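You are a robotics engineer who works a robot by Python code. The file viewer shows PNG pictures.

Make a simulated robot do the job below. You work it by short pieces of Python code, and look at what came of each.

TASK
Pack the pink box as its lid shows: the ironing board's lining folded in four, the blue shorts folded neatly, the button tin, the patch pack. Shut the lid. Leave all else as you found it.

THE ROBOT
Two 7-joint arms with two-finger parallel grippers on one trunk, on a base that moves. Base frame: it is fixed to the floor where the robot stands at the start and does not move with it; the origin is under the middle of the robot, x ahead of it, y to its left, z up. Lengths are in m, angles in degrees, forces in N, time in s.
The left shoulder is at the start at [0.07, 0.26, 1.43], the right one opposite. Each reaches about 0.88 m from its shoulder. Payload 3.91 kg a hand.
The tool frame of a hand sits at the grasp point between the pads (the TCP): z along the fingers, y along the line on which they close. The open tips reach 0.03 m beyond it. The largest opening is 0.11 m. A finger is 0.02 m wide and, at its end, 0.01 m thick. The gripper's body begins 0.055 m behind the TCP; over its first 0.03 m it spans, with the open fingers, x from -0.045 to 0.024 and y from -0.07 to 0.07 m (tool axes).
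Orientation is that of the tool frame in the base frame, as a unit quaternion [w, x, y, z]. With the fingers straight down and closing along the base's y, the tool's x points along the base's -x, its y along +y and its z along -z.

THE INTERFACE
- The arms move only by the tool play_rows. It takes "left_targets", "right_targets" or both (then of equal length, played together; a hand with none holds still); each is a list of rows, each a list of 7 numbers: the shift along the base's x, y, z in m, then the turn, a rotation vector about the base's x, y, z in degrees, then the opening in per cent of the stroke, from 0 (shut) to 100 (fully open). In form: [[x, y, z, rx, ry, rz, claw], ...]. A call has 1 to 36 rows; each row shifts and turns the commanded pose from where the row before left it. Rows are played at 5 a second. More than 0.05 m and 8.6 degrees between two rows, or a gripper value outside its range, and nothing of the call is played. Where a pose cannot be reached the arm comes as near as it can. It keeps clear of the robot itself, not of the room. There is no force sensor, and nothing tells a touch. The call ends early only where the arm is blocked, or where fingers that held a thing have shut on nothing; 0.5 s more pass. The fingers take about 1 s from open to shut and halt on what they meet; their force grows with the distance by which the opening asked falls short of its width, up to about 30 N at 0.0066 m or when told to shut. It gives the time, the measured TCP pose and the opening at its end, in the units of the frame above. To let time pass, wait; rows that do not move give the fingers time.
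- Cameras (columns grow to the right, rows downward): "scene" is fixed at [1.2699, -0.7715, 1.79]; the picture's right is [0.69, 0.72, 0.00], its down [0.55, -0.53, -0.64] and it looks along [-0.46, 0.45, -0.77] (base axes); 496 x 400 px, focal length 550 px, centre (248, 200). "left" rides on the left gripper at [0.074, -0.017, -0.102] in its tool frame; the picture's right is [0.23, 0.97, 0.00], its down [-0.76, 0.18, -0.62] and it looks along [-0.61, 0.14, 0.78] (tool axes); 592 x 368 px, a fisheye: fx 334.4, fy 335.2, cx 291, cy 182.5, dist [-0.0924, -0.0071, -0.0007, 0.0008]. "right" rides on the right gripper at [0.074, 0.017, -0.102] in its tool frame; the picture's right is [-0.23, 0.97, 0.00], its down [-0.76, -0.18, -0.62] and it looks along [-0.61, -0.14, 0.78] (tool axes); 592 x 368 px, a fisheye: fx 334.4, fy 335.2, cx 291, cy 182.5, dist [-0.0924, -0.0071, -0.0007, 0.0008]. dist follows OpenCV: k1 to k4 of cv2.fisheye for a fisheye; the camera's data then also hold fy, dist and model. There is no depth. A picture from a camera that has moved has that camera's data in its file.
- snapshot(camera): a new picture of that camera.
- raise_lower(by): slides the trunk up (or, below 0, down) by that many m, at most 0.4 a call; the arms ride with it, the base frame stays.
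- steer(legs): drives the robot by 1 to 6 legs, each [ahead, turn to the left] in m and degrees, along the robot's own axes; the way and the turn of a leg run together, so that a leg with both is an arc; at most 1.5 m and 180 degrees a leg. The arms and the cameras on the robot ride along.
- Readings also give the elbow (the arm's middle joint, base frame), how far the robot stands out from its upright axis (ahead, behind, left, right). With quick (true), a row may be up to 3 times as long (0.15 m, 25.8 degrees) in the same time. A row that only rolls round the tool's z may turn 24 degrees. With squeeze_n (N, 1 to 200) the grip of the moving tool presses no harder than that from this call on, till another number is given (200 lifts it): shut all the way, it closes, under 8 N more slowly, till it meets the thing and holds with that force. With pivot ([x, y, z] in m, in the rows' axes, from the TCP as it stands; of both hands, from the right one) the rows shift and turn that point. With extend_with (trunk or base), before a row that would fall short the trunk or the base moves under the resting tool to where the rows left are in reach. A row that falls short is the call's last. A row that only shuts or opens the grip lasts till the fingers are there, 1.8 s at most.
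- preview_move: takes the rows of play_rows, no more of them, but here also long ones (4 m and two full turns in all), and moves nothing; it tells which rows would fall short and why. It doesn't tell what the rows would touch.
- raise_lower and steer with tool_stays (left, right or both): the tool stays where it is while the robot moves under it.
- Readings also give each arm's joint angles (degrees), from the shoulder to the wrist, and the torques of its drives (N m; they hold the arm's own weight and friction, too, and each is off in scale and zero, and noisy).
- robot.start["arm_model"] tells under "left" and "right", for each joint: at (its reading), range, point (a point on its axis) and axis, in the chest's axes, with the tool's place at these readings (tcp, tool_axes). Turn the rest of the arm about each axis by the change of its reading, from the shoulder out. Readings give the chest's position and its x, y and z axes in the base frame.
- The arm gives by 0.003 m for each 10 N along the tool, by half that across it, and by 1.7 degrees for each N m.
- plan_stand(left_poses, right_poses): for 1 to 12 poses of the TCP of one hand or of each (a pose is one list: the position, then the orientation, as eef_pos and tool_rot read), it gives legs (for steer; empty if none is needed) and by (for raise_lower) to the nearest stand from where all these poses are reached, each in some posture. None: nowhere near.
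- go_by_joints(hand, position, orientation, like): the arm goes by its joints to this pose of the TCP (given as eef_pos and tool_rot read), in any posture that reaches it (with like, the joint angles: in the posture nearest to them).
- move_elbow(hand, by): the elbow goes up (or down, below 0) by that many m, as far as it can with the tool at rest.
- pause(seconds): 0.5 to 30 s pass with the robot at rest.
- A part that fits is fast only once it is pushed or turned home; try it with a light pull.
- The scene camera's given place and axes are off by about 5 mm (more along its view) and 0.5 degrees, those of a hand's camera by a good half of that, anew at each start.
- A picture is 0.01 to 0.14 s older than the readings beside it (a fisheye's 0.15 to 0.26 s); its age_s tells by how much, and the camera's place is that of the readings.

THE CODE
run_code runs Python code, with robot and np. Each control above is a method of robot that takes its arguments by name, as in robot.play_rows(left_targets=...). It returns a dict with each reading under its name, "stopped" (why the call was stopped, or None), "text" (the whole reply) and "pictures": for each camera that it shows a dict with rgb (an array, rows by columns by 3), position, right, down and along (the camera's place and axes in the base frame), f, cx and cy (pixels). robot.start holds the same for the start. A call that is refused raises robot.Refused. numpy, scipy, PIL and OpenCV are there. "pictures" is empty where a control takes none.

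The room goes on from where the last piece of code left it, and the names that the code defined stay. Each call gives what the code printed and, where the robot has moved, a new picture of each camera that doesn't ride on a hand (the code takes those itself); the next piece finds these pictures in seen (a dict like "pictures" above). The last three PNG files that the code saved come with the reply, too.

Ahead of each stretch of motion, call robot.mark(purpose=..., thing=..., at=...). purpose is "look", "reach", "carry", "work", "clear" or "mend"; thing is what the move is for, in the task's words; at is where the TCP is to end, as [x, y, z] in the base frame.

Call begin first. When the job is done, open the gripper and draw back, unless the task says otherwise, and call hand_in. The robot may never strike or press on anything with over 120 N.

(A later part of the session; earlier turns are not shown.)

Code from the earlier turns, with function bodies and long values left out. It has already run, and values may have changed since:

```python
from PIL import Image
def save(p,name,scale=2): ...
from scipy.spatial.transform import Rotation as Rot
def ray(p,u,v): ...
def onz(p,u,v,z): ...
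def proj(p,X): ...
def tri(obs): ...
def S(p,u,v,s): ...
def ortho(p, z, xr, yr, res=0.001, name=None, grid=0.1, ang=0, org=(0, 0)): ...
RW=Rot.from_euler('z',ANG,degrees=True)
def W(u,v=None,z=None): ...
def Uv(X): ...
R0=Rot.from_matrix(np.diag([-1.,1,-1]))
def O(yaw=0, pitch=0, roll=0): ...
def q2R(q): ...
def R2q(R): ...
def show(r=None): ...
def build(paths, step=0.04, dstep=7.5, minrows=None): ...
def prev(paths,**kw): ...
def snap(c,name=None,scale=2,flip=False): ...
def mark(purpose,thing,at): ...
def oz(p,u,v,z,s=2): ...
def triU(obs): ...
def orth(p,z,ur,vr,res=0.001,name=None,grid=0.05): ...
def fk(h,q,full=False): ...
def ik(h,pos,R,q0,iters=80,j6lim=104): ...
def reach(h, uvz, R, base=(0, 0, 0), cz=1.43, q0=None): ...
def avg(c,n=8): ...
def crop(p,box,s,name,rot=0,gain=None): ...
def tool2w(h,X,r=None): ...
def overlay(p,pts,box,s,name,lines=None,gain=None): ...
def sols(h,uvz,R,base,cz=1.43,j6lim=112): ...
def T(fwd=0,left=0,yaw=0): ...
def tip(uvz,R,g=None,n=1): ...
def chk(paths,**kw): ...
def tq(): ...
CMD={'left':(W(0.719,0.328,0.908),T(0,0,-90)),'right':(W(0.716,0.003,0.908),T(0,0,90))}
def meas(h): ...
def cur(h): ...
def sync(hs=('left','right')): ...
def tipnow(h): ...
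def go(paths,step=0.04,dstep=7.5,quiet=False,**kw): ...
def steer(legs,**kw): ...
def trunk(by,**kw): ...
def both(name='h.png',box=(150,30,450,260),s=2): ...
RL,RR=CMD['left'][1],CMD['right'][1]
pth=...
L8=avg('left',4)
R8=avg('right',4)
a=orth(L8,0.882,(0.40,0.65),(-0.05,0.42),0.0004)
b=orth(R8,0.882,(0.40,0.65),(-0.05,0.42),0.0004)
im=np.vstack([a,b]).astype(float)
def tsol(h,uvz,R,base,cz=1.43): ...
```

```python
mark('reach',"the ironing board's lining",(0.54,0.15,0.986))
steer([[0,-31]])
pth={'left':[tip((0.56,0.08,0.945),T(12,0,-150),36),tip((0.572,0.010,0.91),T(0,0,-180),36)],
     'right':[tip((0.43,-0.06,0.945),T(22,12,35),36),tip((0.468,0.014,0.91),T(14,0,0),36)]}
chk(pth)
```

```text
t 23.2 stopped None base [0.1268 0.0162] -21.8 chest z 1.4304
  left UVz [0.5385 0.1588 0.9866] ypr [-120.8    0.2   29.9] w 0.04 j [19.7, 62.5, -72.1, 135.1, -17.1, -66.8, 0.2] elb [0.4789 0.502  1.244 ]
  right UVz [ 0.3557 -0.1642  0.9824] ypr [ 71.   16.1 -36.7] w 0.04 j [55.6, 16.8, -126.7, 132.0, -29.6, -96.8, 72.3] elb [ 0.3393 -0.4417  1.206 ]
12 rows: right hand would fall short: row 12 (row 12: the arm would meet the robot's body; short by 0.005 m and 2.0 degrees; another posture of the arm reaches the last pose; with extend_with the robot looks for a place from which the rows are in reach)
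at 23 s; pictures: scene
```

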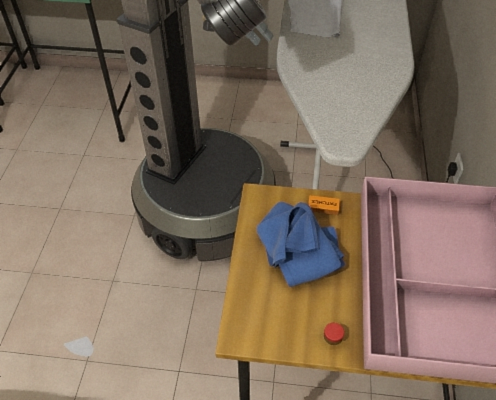

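```python
for fl,fr,ur,yr in [(0,20,0.468,0),(-5,18,0.468,0),(-8,14,0.468,0),(0,14,0.468,20),(0,14,0.455,0),(-5,22,0.466,0)]:
    pth={'left':[tip((0.56,0.08,0.945),T(12,0,-150),36),tip((0.572,0.010,0.91),T(fl,0,-180),36),tip((0.572,0.010,0.88),T(fl,0,-180),36)],
     'right':[tip((0.43,-0.06,0.945),T(22,12,35),36),tip((ur,0.014,0.91),T(fr,0,yr),36),tip((ur,0.014,0.88),T(fr,0,yr),36)]}
    print(fl,fr,ur,yr); chk(pth)
```

```text
0 20 0.468 0
12 rows: every row is in reach
-5 18 0.468 0
13 rows: every row is in reach
-8 14 0.468 0
13 rows: right hand would fall short: row 12 (row 12: the arm would meet the robot's body; short by 0.005 m and 2.0 degrees; another posture of the arm reaches the last pose; with extend_with the robot looks for a place from which the rows are in reach)
0 14 0.468 20
12 rows: right hand would fall short: row 11 (row 11: the arm would meet the robot's body; short by 0.004 m and 1.0 degrees; another posture of the arm reaches the last pose; with extend_with the robot looks for a place from which the rows are in reach)
0 14 0.455 0
13 rows: every row is in reach
-5 22 0.466 0
12 rows: every row is in reach
at 23 s; pictures: scene
```

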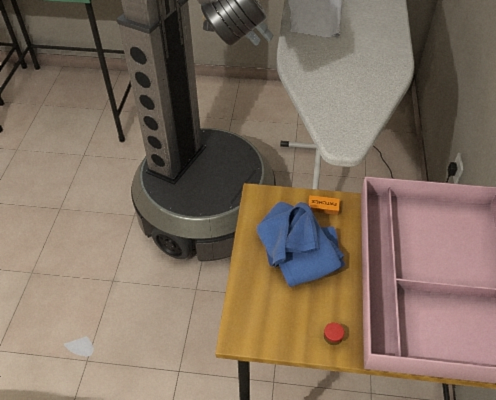

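```python
RLg,RRg=T(-4,0,-180),T(17,0,0)
pth={'left':[tip((0.56,0.08,0.945),T(12,0,-150),36),tip((0.570,0.003,0.90),RLg,36)],
     'right':[tip((0.43,-0.06,0.945),T(24,12,35),36),tip((0.468,0.005,0.90),RRg,36)]}
if chk(pth):
    mark('reach',"the ironing board's lining",(0.572,0.003,0.93))
    go(pth)
    L9=snap('left','left.png'); R9=snap('right','right.png')
    a=orth(L9,0.882,(0.40,0.65),(-0.08,0.15),0.0004); b=orth(R9,0.882,(0.40,0.65),(-0.08,0.15),0.0004)
    Image.fromarray(np.hstack([a,b])).save('a.png')
```

```text
11 rows: every row is in reach
t 26.0 stopped None base [0.1268 0.0162] -21.8 chest z 1.4311
  left UVz [0.5725 0.0039 0.9298] ypr [-179.9    4.1    0.1] w 0.04 j [70.1, 21.3, -110.7, 97.0, -63.6, -17.7, 5.6] elb [0.6437 0.2086 1.297 ]
  right UVz [0.4593 0.0052 0.9289] ypr [-0.  16.9 -0.1] w 0.04 j [17.0, -4.4, -80.7, 94.1, 26.0, -92.9, 34.2] elb [ 0.2251 -0.2394  1.074 ]
  tips [0.5703 0.0038 0.8999] [0.4681 0.0051 0.9002] meas-cmd [array([ 0.4,  0.9, -0.1]), array([0.1, 0.2, 0.2])]
at 26 s; pictures: scene, left.png, right.png, a.png
```

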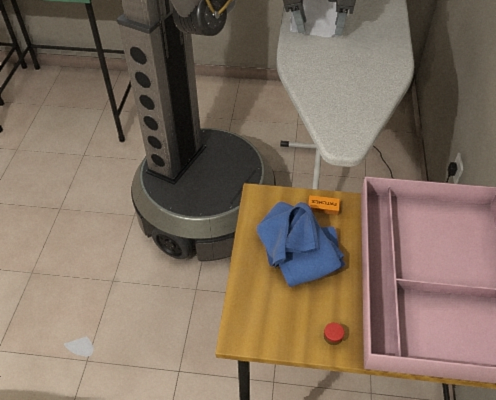

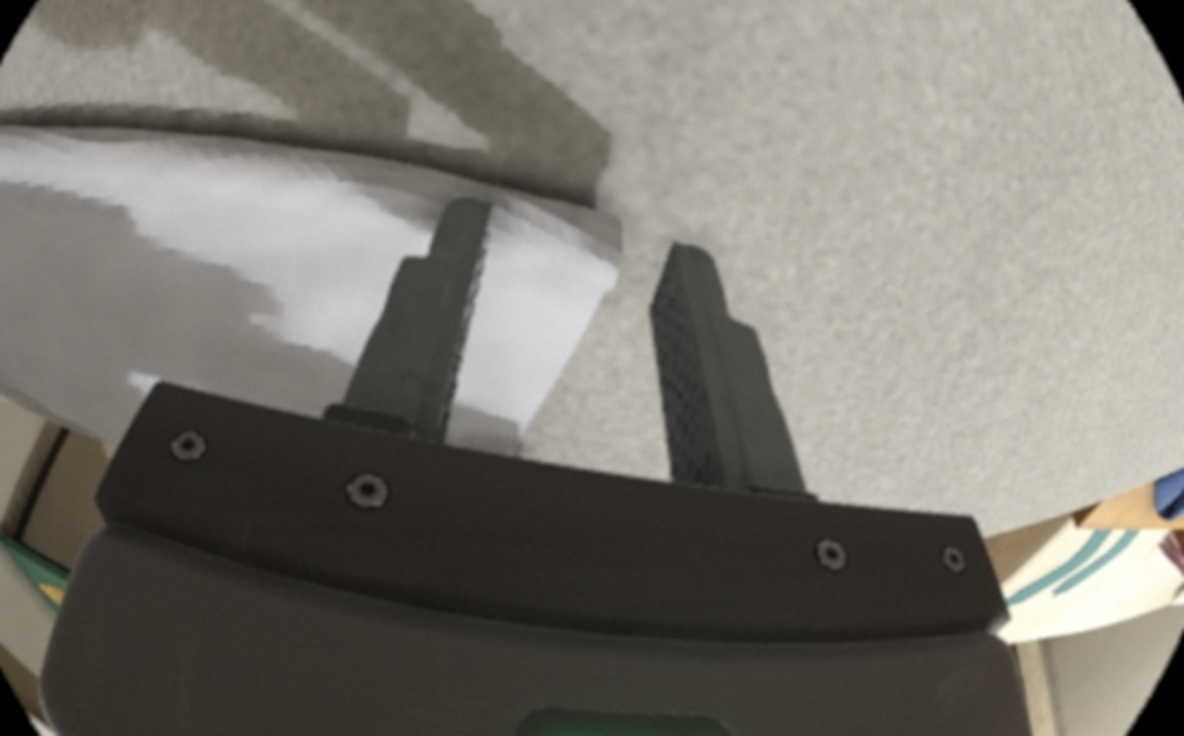

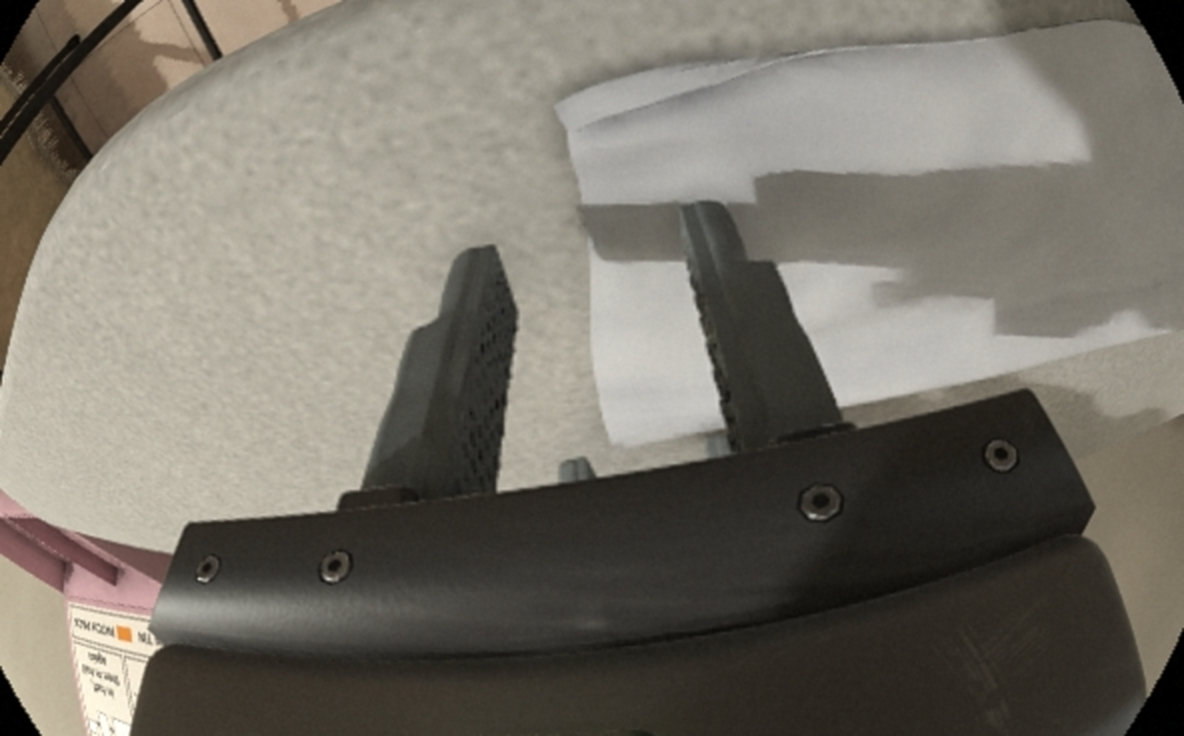

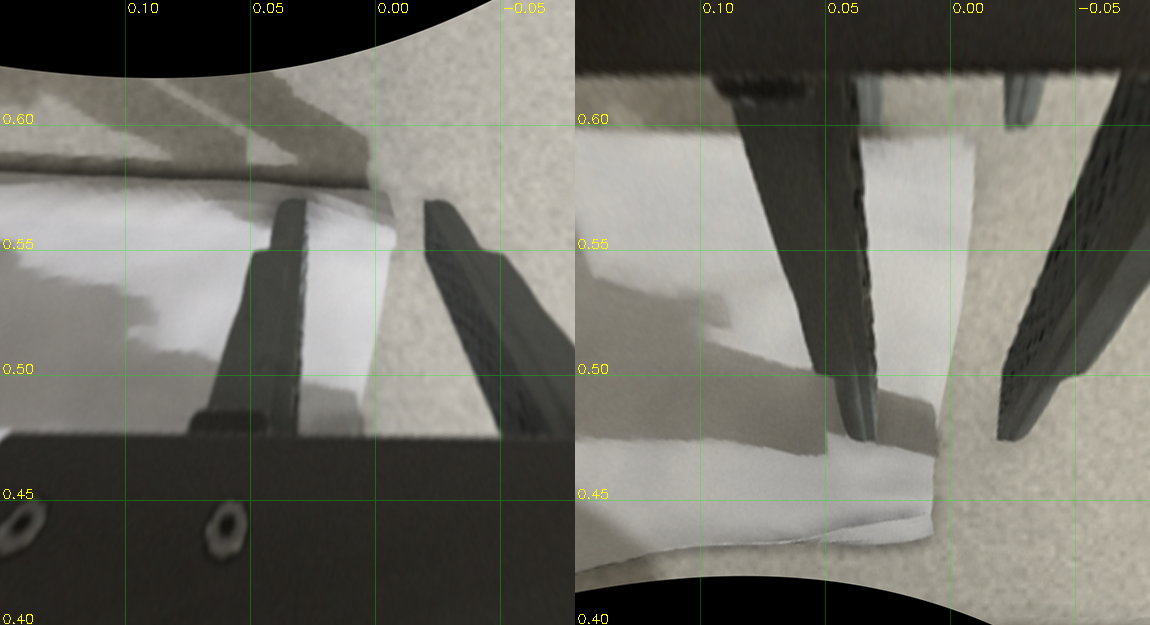

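```python
pth={'right':[tip((0.455,0.011,0.893),RRg,36,1),tip((0.455,0.011,0.8825),RRg,36,2),tip((0.474,0.011,0.8825),RRg,36,3)]}
if chk(pth):
    mark('work',"the ironing board's lining",(0.465,0.011,0.911))
    go(pth); tq()
    L10=snap('left','left.png'); R10=snap('right','right.png')
    a=orth(L10,0.882,(0.40,0.65),(-0.08,0.15),0.0004); b=orth(R10,0.882,(0.40,0.65),(-0.08,0.15),0.0004)
    Image.fromarray(np.hstack([a,b])).save('a.png')
```

```text
6 rows: every row is in reach
t 27.5 stopped None base [0.1268 0.0162] -21.8 chest z 1.4311
  left UVz [0.5722 0.004  0.9302] ypr [-179.9    4.     0.3] w 0.04 j [70.1, 21.4, -110.6, 97.2, -63.6, -17.8, 5.7] elb [0.6429 0.2092 1.297 ]
  right UVz [0.4641 0.011  0.9119] ypr [ 0.2 17.  -0. ] w 0.04 j [15.4, -5.7, -79.0, 89.8, 24.8, -89.2, 33.2] elb [ 0.2198 -0.2285  1.073 ]
  tips [0.5701 0.0039 0.9003] [0.4729 0.011  0.8832] meas-cmd [array([0.1, 1. , 0.3]), array([-1.1, -0. ,  0.7])]
 tq [17.91, 0.31, 5.5, 1.76, 0.18, 0.0, 0.25] [8.51, -9.48, 1.02, 7.21, 0.03, 0.16, -0.08]  tips [0.5701 0.0039 0.9003] [0.4729 0.011  0.8832]
at 28 s; pictures: scene, left.png, right.png, a.png
```

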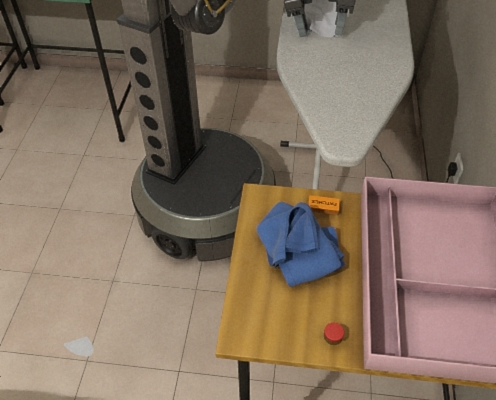

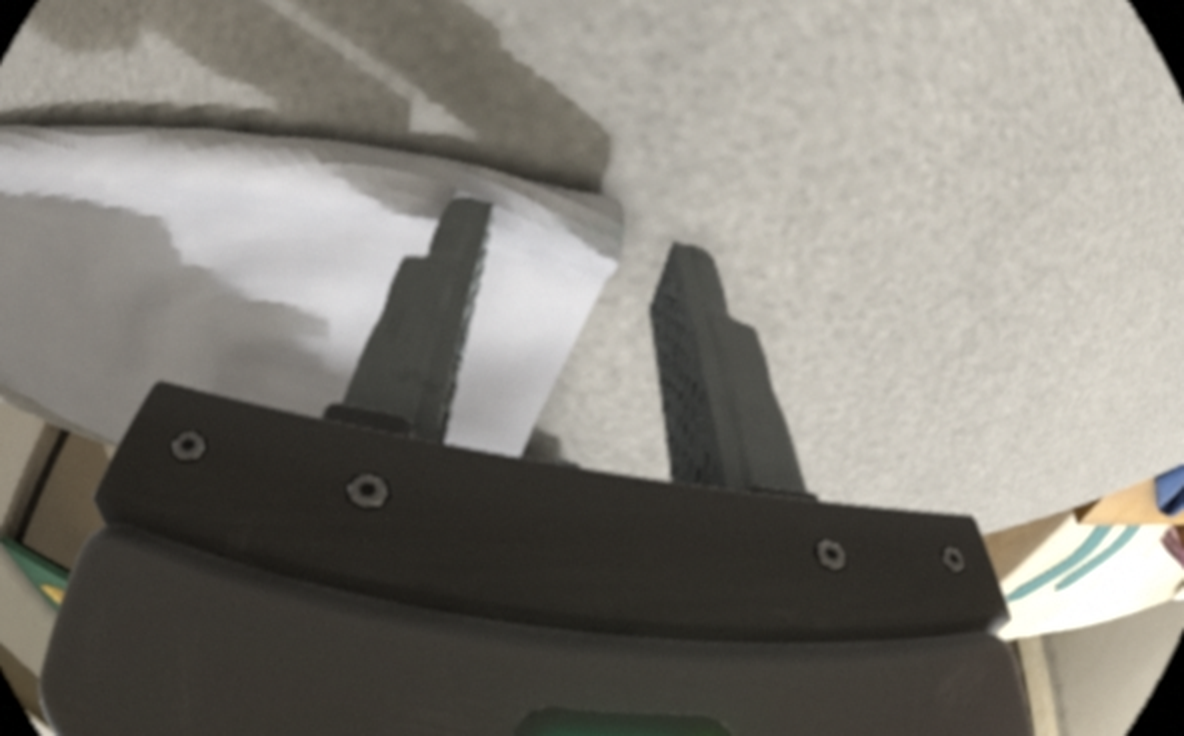

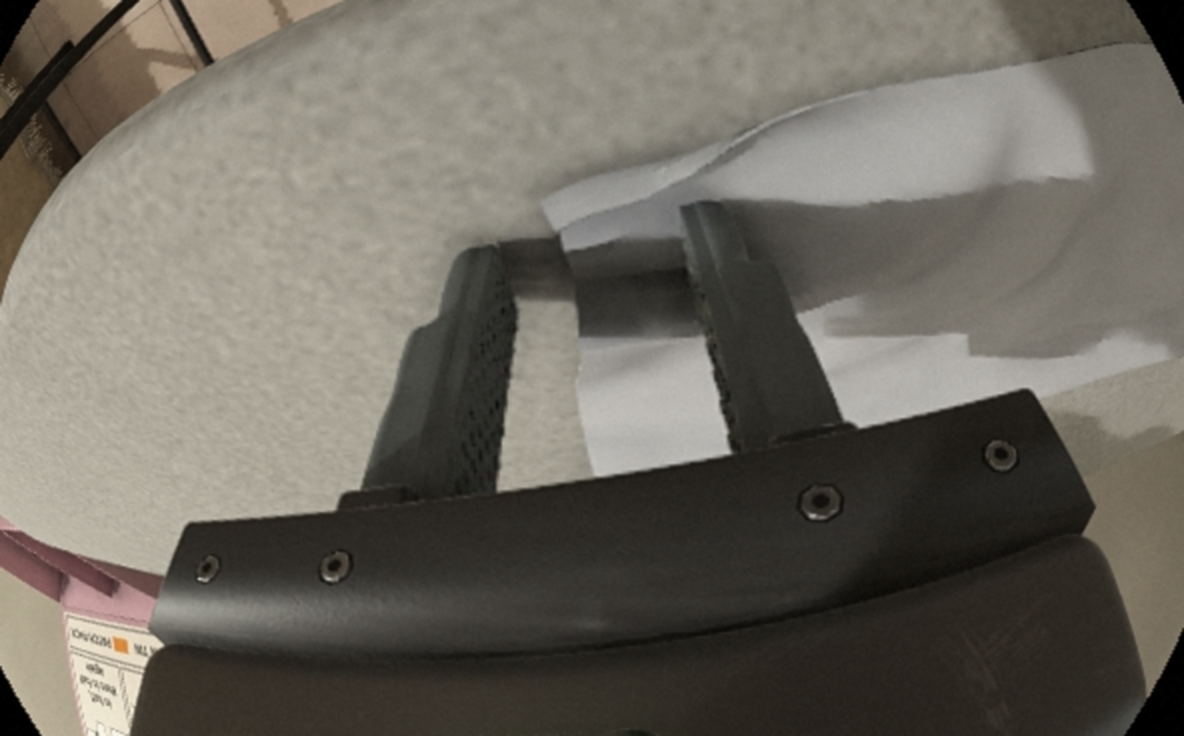

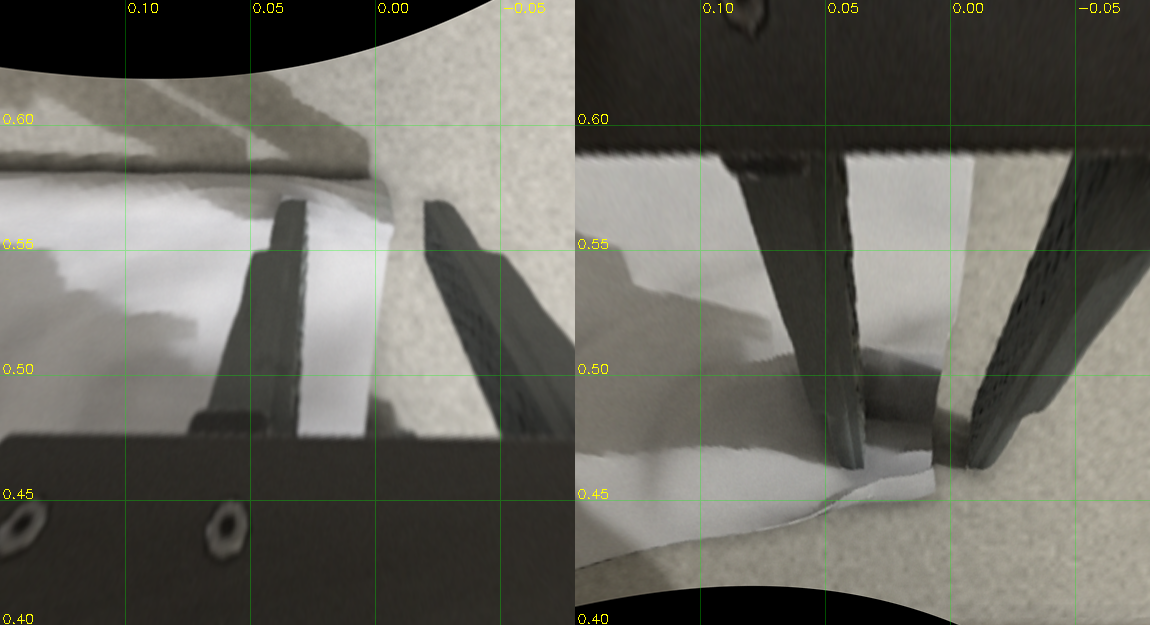

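```python
pth={'left':[tip((0.569,0.002,0.888),RLg,36,1),tip((0.569,0.002,0.8785),RLg,36,2),(None,None,36,1),(None,None,0,1)],
     'right':[(None,None,36,1),tip((0.474,0.011,0.881),RRg,36,2),(None,None,36,1),(None,None,0,1)]}
if chk(pth):
    mark('reach',"the ironing board's lining",(0.571,0.002,0.909))
    go(pth); tq()
    L11=snap('left','left.png'); R11=snap('right','right.png')
```

```text
5 rows: every row is in reach
t 29.3 stopped None base [0.1268 0.0162] -21.8 chest z 1.4312
  left UVz [0.5709 0.004  0.9112] ypr [-179.8    3.7   -0.5] w 0.0033 j [68.1, 20.2, -111.3, 93.7, -62.3, -18.5, 3.7] elb [0.6384 0.2038 1.285 ]
  right UVz [0.4638 0.0122 0.9118] ypr [ 0.1 17.3  0.2] w 0.0019 j [15.3, -5.7, -78.9, 89.7, 24.8, -88.6, 33.3] elb [ 0.2184 -0.2287  1.072 ]
  tips [0.5689 0.0043 0.8813] [0.4727 0.0123 0.8832] meas-cmd [array([-0.2,  2. ,  2.8]), array([-1.4,  1.2,  2.1])]
 tq [15.91, -0.43, 5.34, 1.5, 2.05, -0.29, 0.21] [7.3, -8.15, 1.02, 5.34, 0.03, -0.37, -0.14]  tips [0.5689 0.0043 0.8813] [0.4727 0.0123 0.8832]
at 29 s; pictures: scene, left.png, right.png
```

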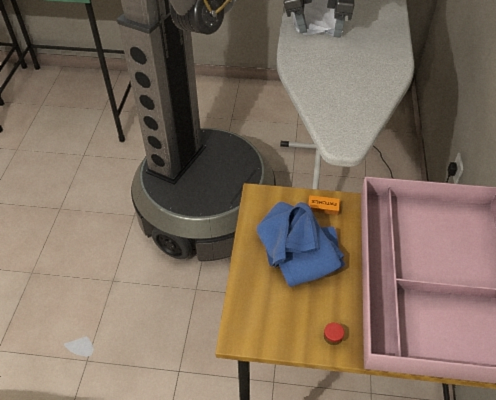

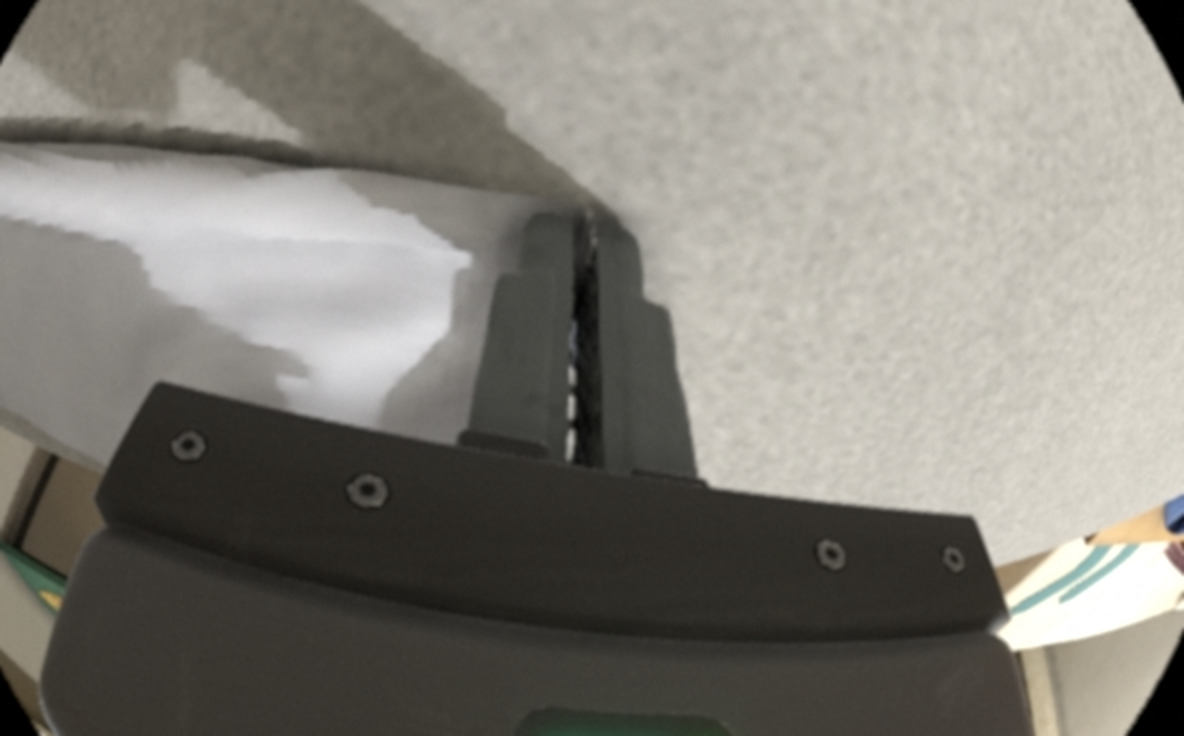

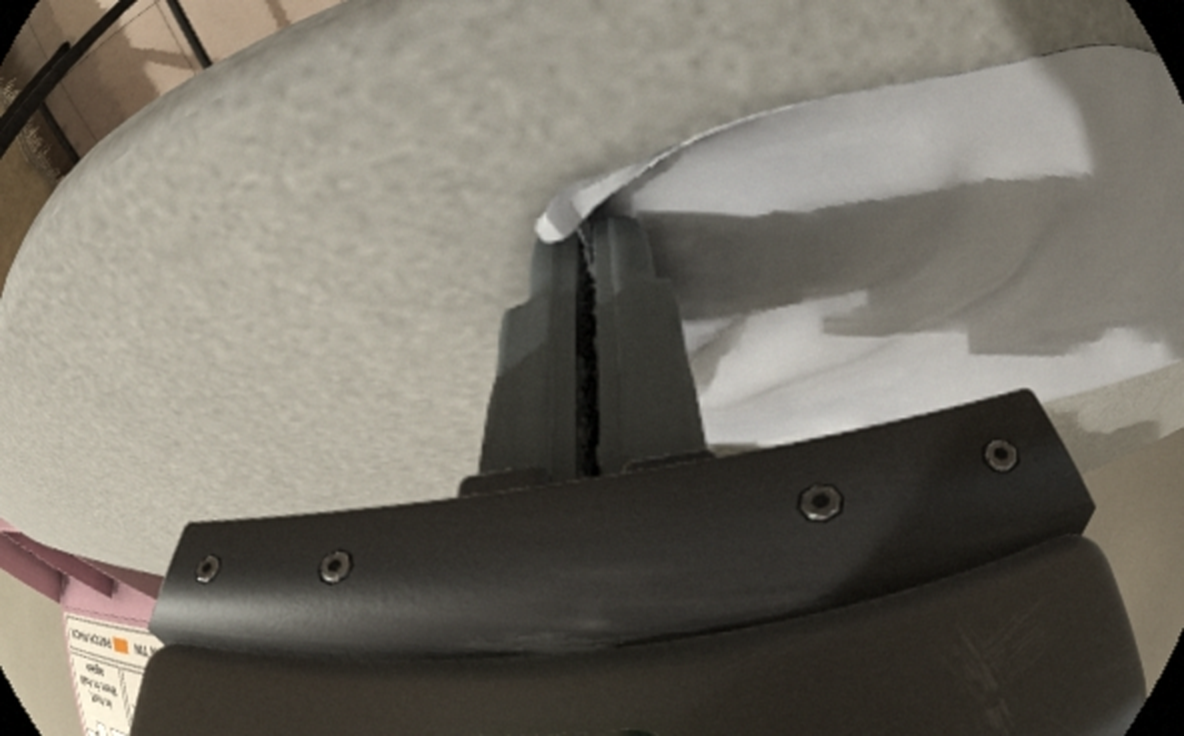

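```python
def pair(c,psi,f,s=0.05,sl=10,sr=10,g=0,n=1,dz=0):
    Rz=Rot.from_euler('z',psi,degrees=True); lat=Rz.apply([0,1,0])
    out=[]
    for sg,sp in((1,sl),(-1,sr)):
        R=RW*Rz*Rot.from_euler('y',-f,degrees=True)*Rot.from_euler('x',-sg*sp,degrees=True)*Rot.from_euler('z',-sg*90,degrees=True)*R0
        out.append(tip(np.array(c)+sg*s*lat+[0,0,sg*dz],R,g,n))
    return out
def PP(lst): return {'left':[a for a,b in lst],'right':[b for a,b in lst]}
w=[pair((0.521,0.01,0.92),-90,3,0.049,6,17),pair((0.53,0.0,0.99),-72,20,0.051,10,15),pair((0.55,-0.03,1.07),-52,36,0.052,12,12),pair((0.59,-0.09,1.17),-34,55,0.052,12,12),pair((0.63,-0.17,1.28),-22,72,0.052,12,12)]
if chk(PP(w)):
    mark('carry',"the ironing board's lining",(0.55,-0.01,1.02))
    go(PP(w[:2]))
    L12=snap('left','left.png'); R12=snap('right','right.png'); S12=snap('scene'); crop(S12,(260,0,430,90),7,'a.png',gain=(30,210))
```

```text
18 rows: right hand would fall short: row 7, 8, 9, 10, 11, 12, 13, 14, 15, 16, 17, 18 (row 7: joint 6 at its end (1 is at the shoulder); short by 0.021 m and 6.0 degrees; another posture of the arm reaches the last pose; with extend_with the robot looks for a place from which the rows are in reach)
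at 29 s; pictures: scene
```

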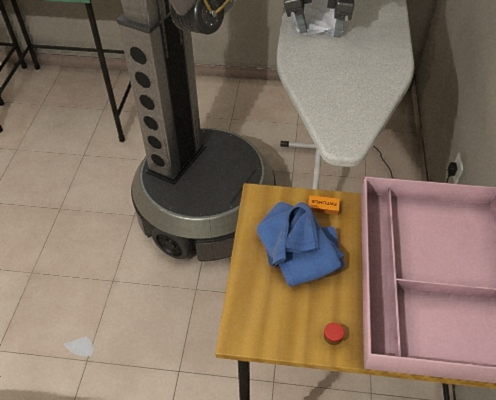

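```python
w=[pair((0.525,0.012,0.92),-82,0,0.049,4,20),pair((0.54,0.01,0.98),-52,12,0.051,4,24),pair((0.565,-0.02,1.06),-30,34,0.052,8,20),pair((0.60,-0.08,1.17),-22,56,0.052,12,14),pair((0.63,-0.17,1.28),-22,74,0.052,12,12)]
if chk(PP(w)):
    mark('carry',"the ironing board's lining",(0.57,0.04,1.01))
    go(PP(w[:2]))
    L12=snap('left','left.png'); R12=snap('right','right.png'); S12=snap('scene'); crop(S12,(260,0,430,90),7,'a.png',gain=(30,210))
```

```text
20 rows: left hand would fall short: row 14, 15, 16, 17, 18, 19, 20 (row 14: joint 3, 4 at its end (1 is at the shoulder); short by 0.004 m and 1.0 degrees; another posture of the arm reaches the last pose; with extend_with the robot looks for a place from which the rows are in reach)
right hand would fall short: row 16, 17, 18, 19, 20 (row 16: the arm would meet the robot's body; short by 0.006 m and 1.0 degrees; another posture of the arm reaches the last pose; with extend_with the robot looks for a place from which the rows are in reach)
at 29 s; pictures: scene
```

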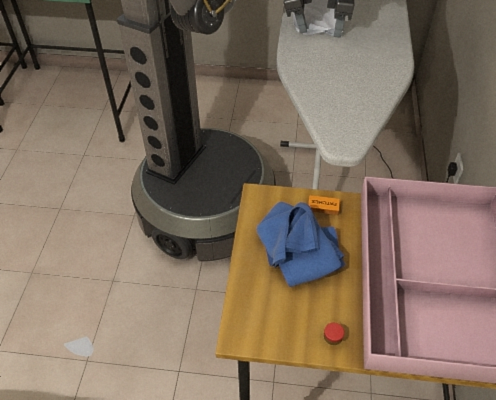

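```python
for w3 in ([pair((0.59,-0.05,1.06),-28,32,0.052,8,20),pair((0.66,-0.15,1.17),-22,52,0.052,12,14),pair((0.72,-0.22,1.28),-22,70,0.052,12,12)],
           [pair((0.60,-0.07,1.06),-28,30,0.052,8,20),pair((0.69,-0.19,1.17),-22,48,0.052,12,14),pair((0.76,-0.24,1.28),-22,64,0.052,12,12)]):
    w=[pair((0.525,0.012,0.92),-82,0,0.049,4,20),pair((0.545,0.0,0.98),-52,12,0.051,4,24)]+w3
    if chk(PP(w)):
        mark('carry',"the ironing board's lining",(0.57,0.04,1.01))
        go(PP(w[:2]))
        L12=snap('left','left.png'); R12=snap('right','right.png'); S12=snap('scene'); crop(S12,(260,0,430,90),7,'a.png',gain=(30,210))
        break
```

```text
20 rows: every row is in reach
t 31.8 stopped None base [0.1268 0.0162] -21.8 chest z 1.4309
  left UVz [0.5825 0.0382 1.0097] ypr [-143.     3.9   12.3] w 0.0022 j [72.6, 37.0, -103.2, 119.7, -63.4, -30.1, 44.7] elb [0.6456 0.3082 1.329 ]
  right UVz [ 0.4911 -0.033   1.0071] ypr [ 43.4  23.7 -13.3] w 0.0019 j [17.0, 0.8, -68.7, 110.1, 7.9, -93.4, 1.1] elb [ 0.2187 -0.2769  1.072 ]
  tips [0.5848 0.0319 0.9805] [ 0.5043 -0.03    0.9804] meas-cmd [array([-0.5,  0.6,  0.4]), array([-0.6,  1.4,  0.3])]
at 32 s; pictures: scene, left.png, right.png, a.png
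```

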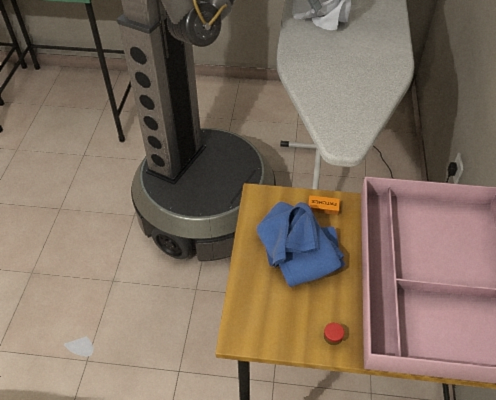

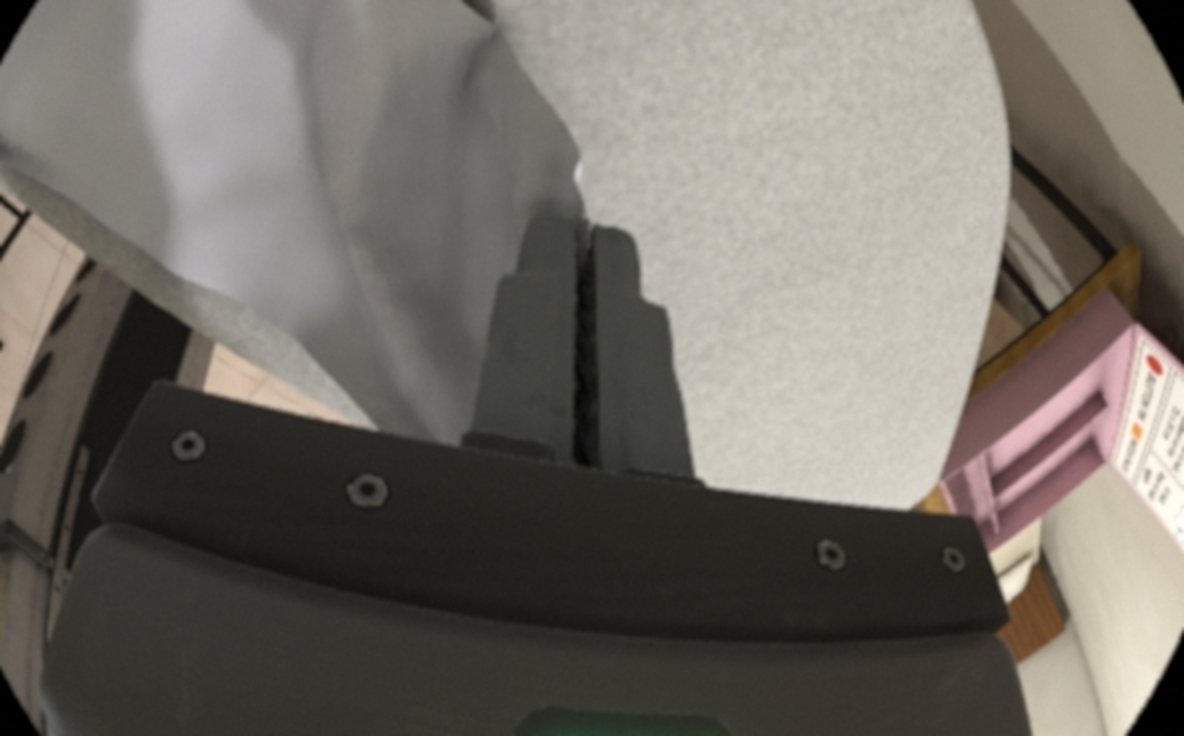

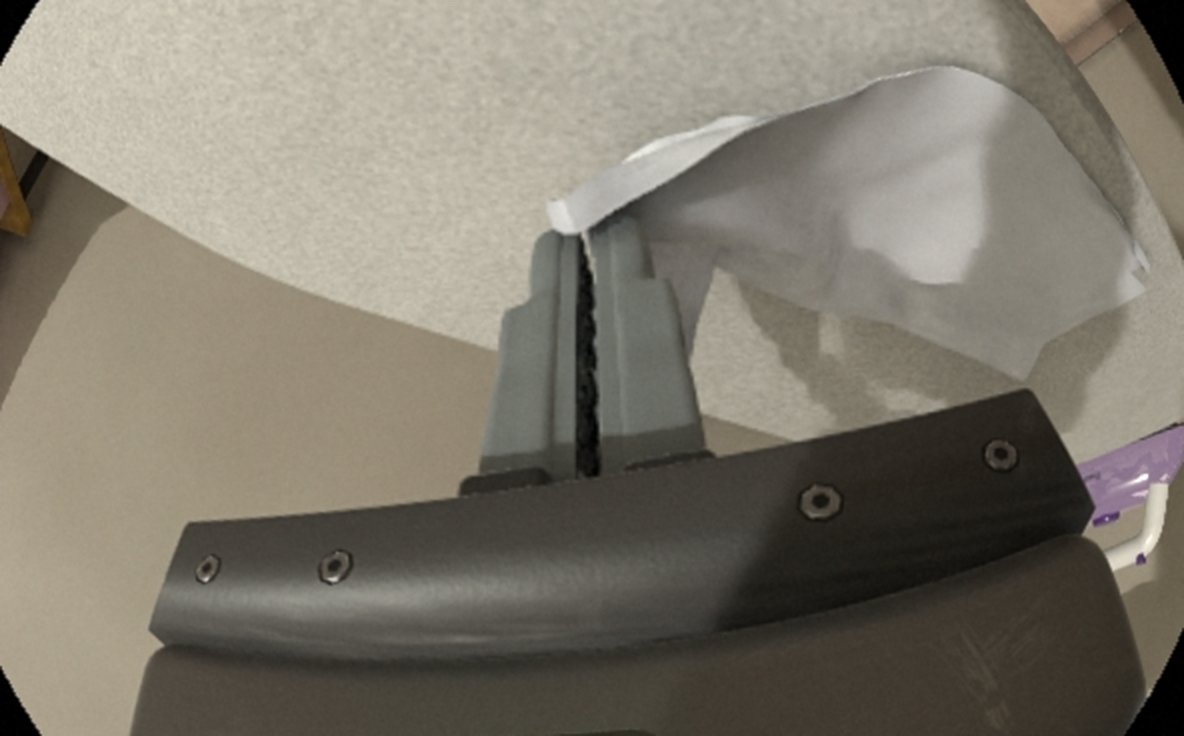

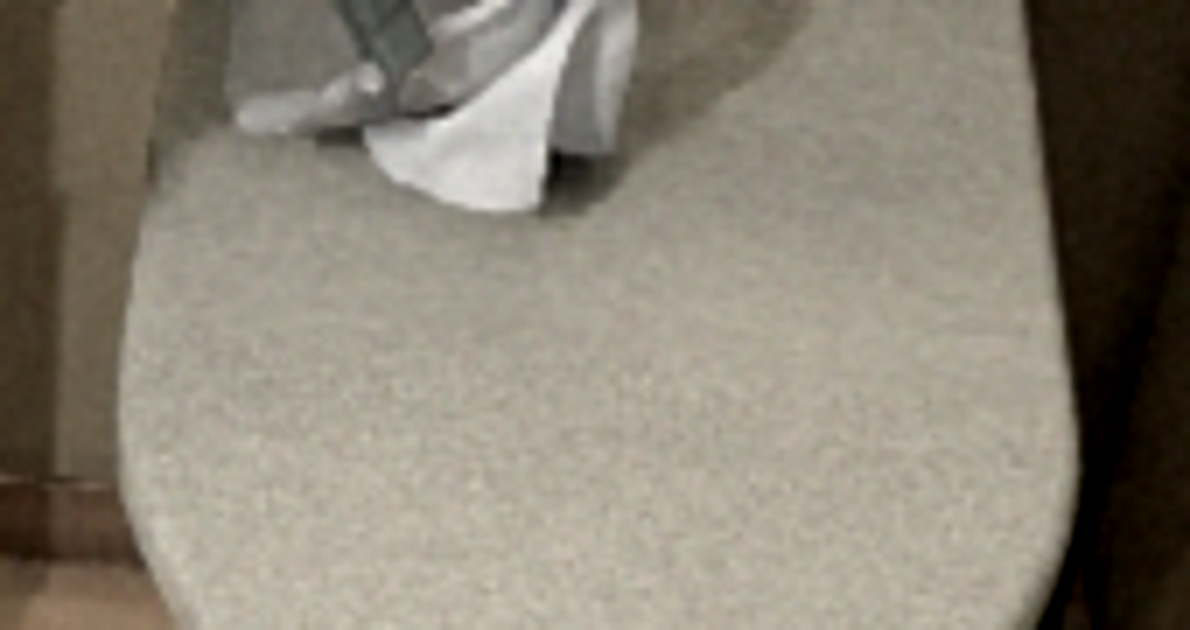

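```python
S12=avg('scene',8)
crop(S12,(280,0,365,45),14,'a.png',gain=(60,220))
def sc7(u,v,z,box=(260,0),s=7,p=None): return Uv(onz(p or S12,box[0]+(u+0.5)/s-0.5,box[1]+(v+0.5)/s-0.5,z))
print(sc7(370,130,0.882),sc7(545,210,0.882),sc7(237,120,0.882),sc7(612,150,0.882))
print('right tip in scene',proj(S12,W(tipnow('right'))),'left',proj(S12,W(tipnow('left'))))
b=orth(R12,0.882,(0.35,0.75),(-0.1,0.42),0.0005,'b.png')
```

```text
[0.5123 0.0825 0.882 ] [0.5871 0.0302 0.882 ] [0.4553 0.0839 0.882 ] [0.615  0.0787 0.882 ]
right tip in scene [311.194   8.241] left [340.9915  -1.9568]
at 32 s; pictures: a.png, b.png
```

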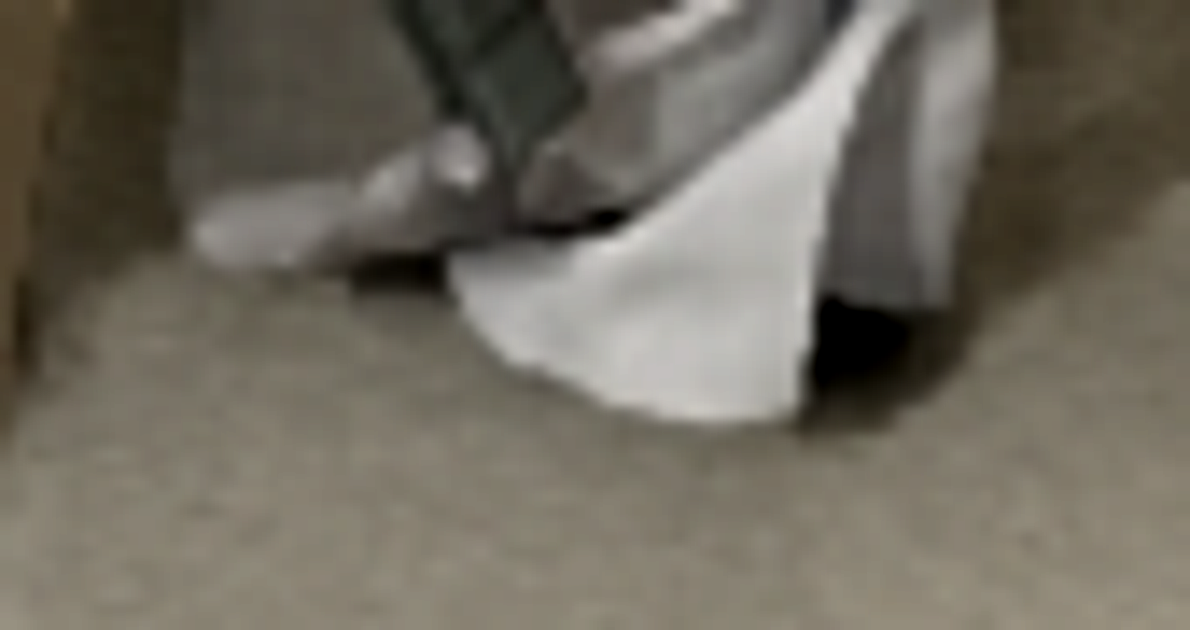

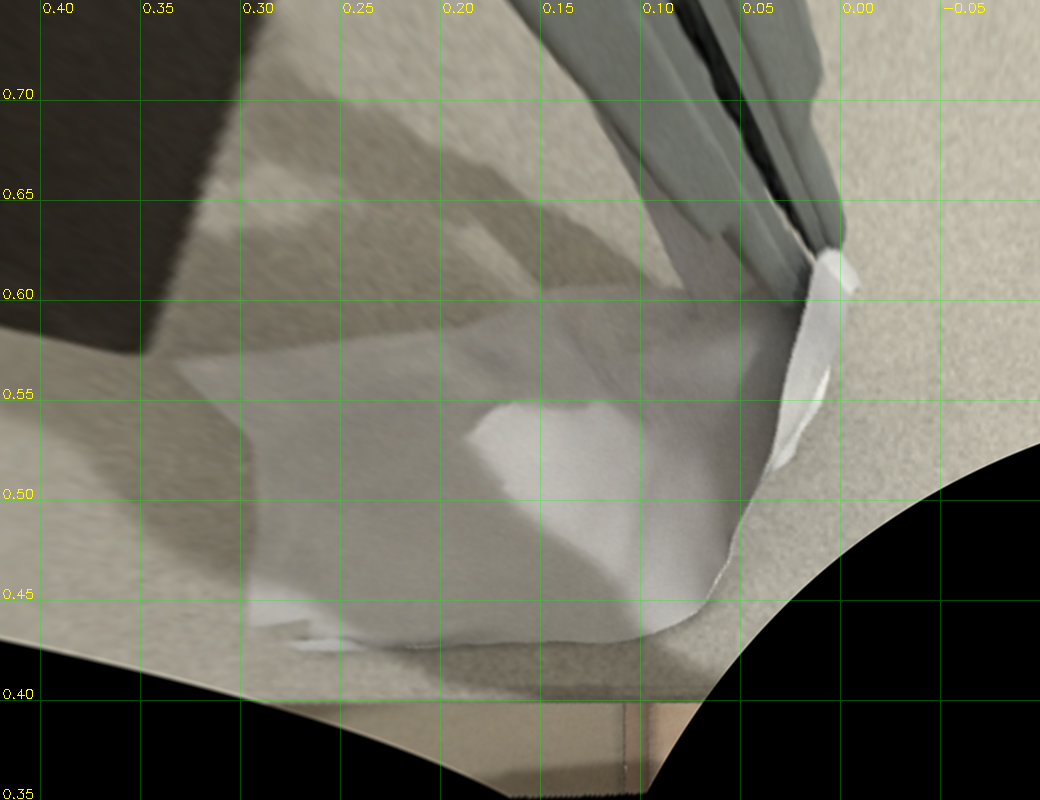

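```python
RLn=pair((0,0,0),-58,8,0.05,4,20)[0][1]; RRn=pair((0,0,0),-58,8,0.05,4,20)[1][1]
pth={'left':[tip((0.635,0.036,0.955),RLn,0,3),tip((0.68,0.04,0.897),RLn,0,3)],
     'right':[tip((0.552,-0.022,0.965),RRn,0,3),tip((0.598,-0.012,0.935),RRn,0,3)]}
if chk(pth):
    mark('mend',"the ironing board's lining",(0.68,0.045,0.927))
    go(pth)
    L13=snap('left','left.png'); R13=snap('right','right.png'); S13=avg('scene',4); crop(S13,(280,0,400,60),10,'a.png',gain=(40,220))
```

```text
6 rows: right hand would fall short: row 3, 4, 5, 6 (row 3: the arm would meet the robot's body; short by 0.01 m and 2.0 degrees; another posture of the arm reaches the last pose; with extend_with the robot looks for a place from which the rows are in reach)
at 32 s; pictures: scene
```

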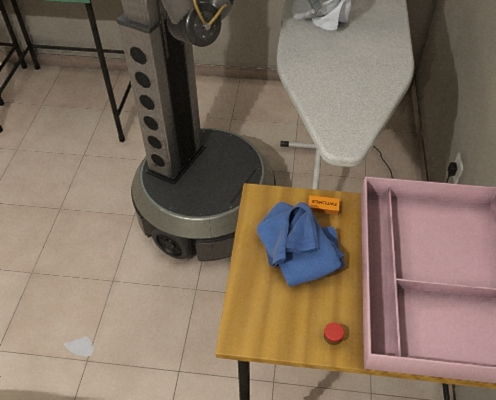

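```python
RLn=CMD['left'][1]; RRn=CMD['right'][1]
pth={'left':[tip((0.635,0.036,0.955),RLn,0,3),tip((0.68,0.04,0.897),RLn,0,3)],
     'right':[tip((0.552,-0.024,0.965),RRn,0,3),tip((0.596,-0.016,0.93),RRn,0,3)]}
if chk(pth):
    mark('mend',"the ironing board's lining",(0.68,0.045,0.927))
    go(pth)
    L13=snap('left','left.png'); R13=snap('right','right.png'); S13=avg('scene',4); crop(S13,(280,0,400,60),10,'a.png',gain=(40,220))
```

```text
6 rows: every row is in reach
t 34.2 stopped None base [0.1268 0.0162] -21.8 chest z 1.4295
  left UVz [0.6782 0.0467 0.9268] ypr [-143.     3.9   12.1] w 0.0022 j [66.8, 36.7, -104.1, 92.2, -48.5, -19.9, 17.4] elb [0.6347 0.3107 1.296 ]
  right UVz [ 0.5828 -0.0183  0.9574] ypr [ 43.3  23.7 -13.2] w 0.0019 j [22.2, -7.4, -57.8, 85.7, -18.4, -78.4, 16.8] elb [ 0.27   -0.2415  1.092 ]
  tips [0.6804 0.0405 0.8975] [ 0.596  -0.0152  0.9306] meas-cmd [array([0.4, 0.5, 0.5]), array([-0.1,  0.7,  0.6])]
at 34 s; pictures: scene, left.png, right.png, a.png
```

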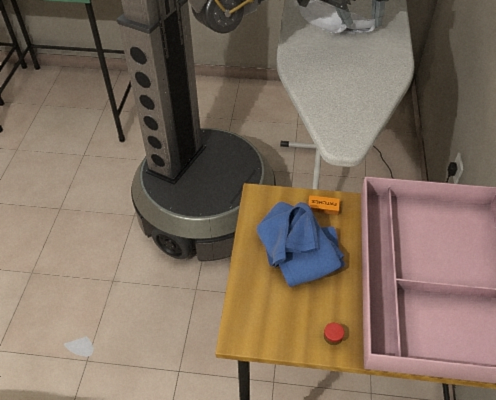

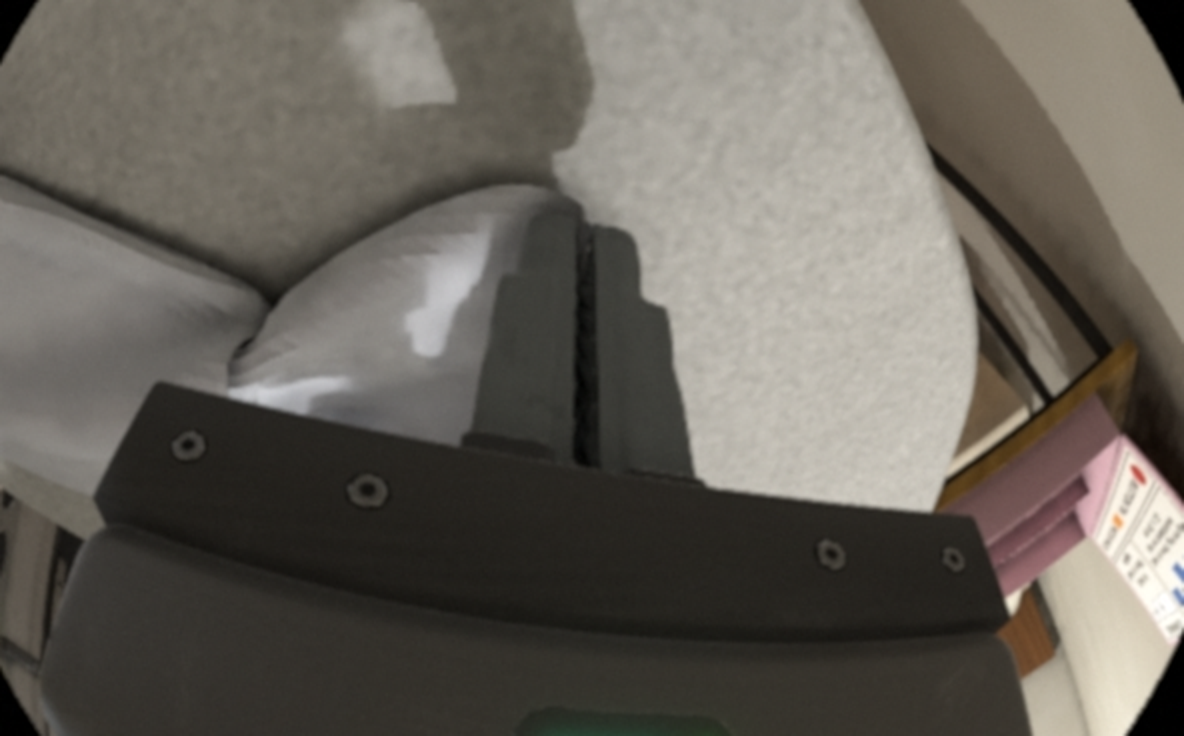

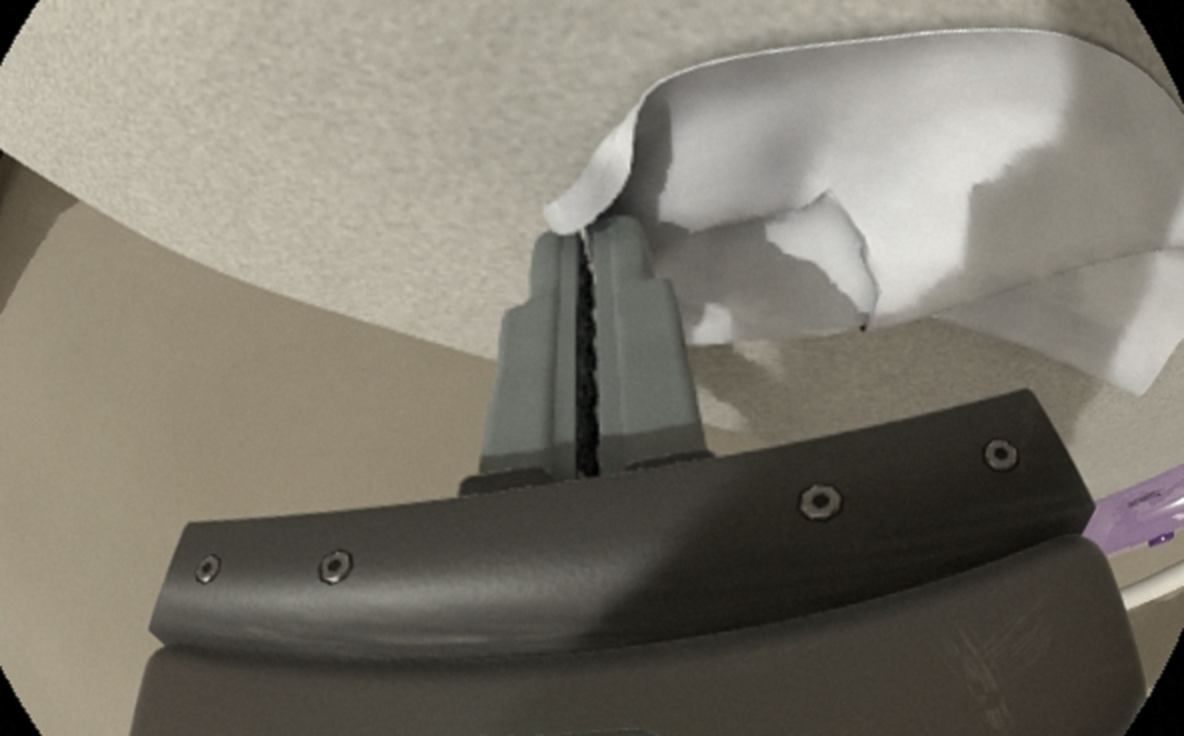

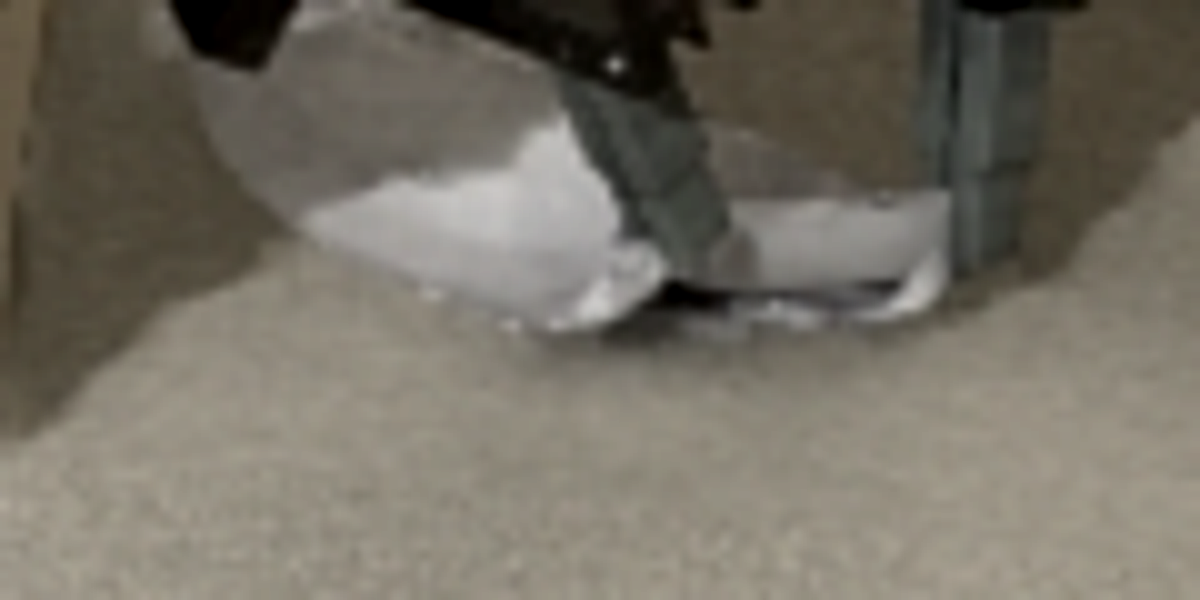

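```python
S13=avg('scene',16)
crop(S13,(312,16,382,44),17,'a.png',gain=(70,200))
for u,v in [(690,333),(745,333),(800,325),(880,318),(515,327),(432,293),(580,333)]:
    print((u,v),sc7(u,v,0.881,(280,0),10,S13)-[0.018,0.005,0])
for h in('left','right'): print(h,(proj(S13,W(tipnow(h)))-[280,0]+0.5)*10)
b=orth(R13,0.882,(0.35,0.75),(-0.1,0.42),0.0005,'b.png')
```

```text
(690, 333) [0.6014 0.0135 0.881 ]
(745, 333) [0.6173 0.0153 0.881 ]
(800, 325) [0.6332 0.0212 0.881 ]
(880, 318) [0.6565 0.0275 0.881 ]
(515, 327) [0.5509 0.0109 0.881 ]
(432, 293) [0.5264 0.0257 0.881 ]
(580, 333) [0.5697 0.0099 0.881 ]
left [909.9924 254.0778]
right [631.5798 240.7969]
at 34 s; pictures: a.png, b.png
```

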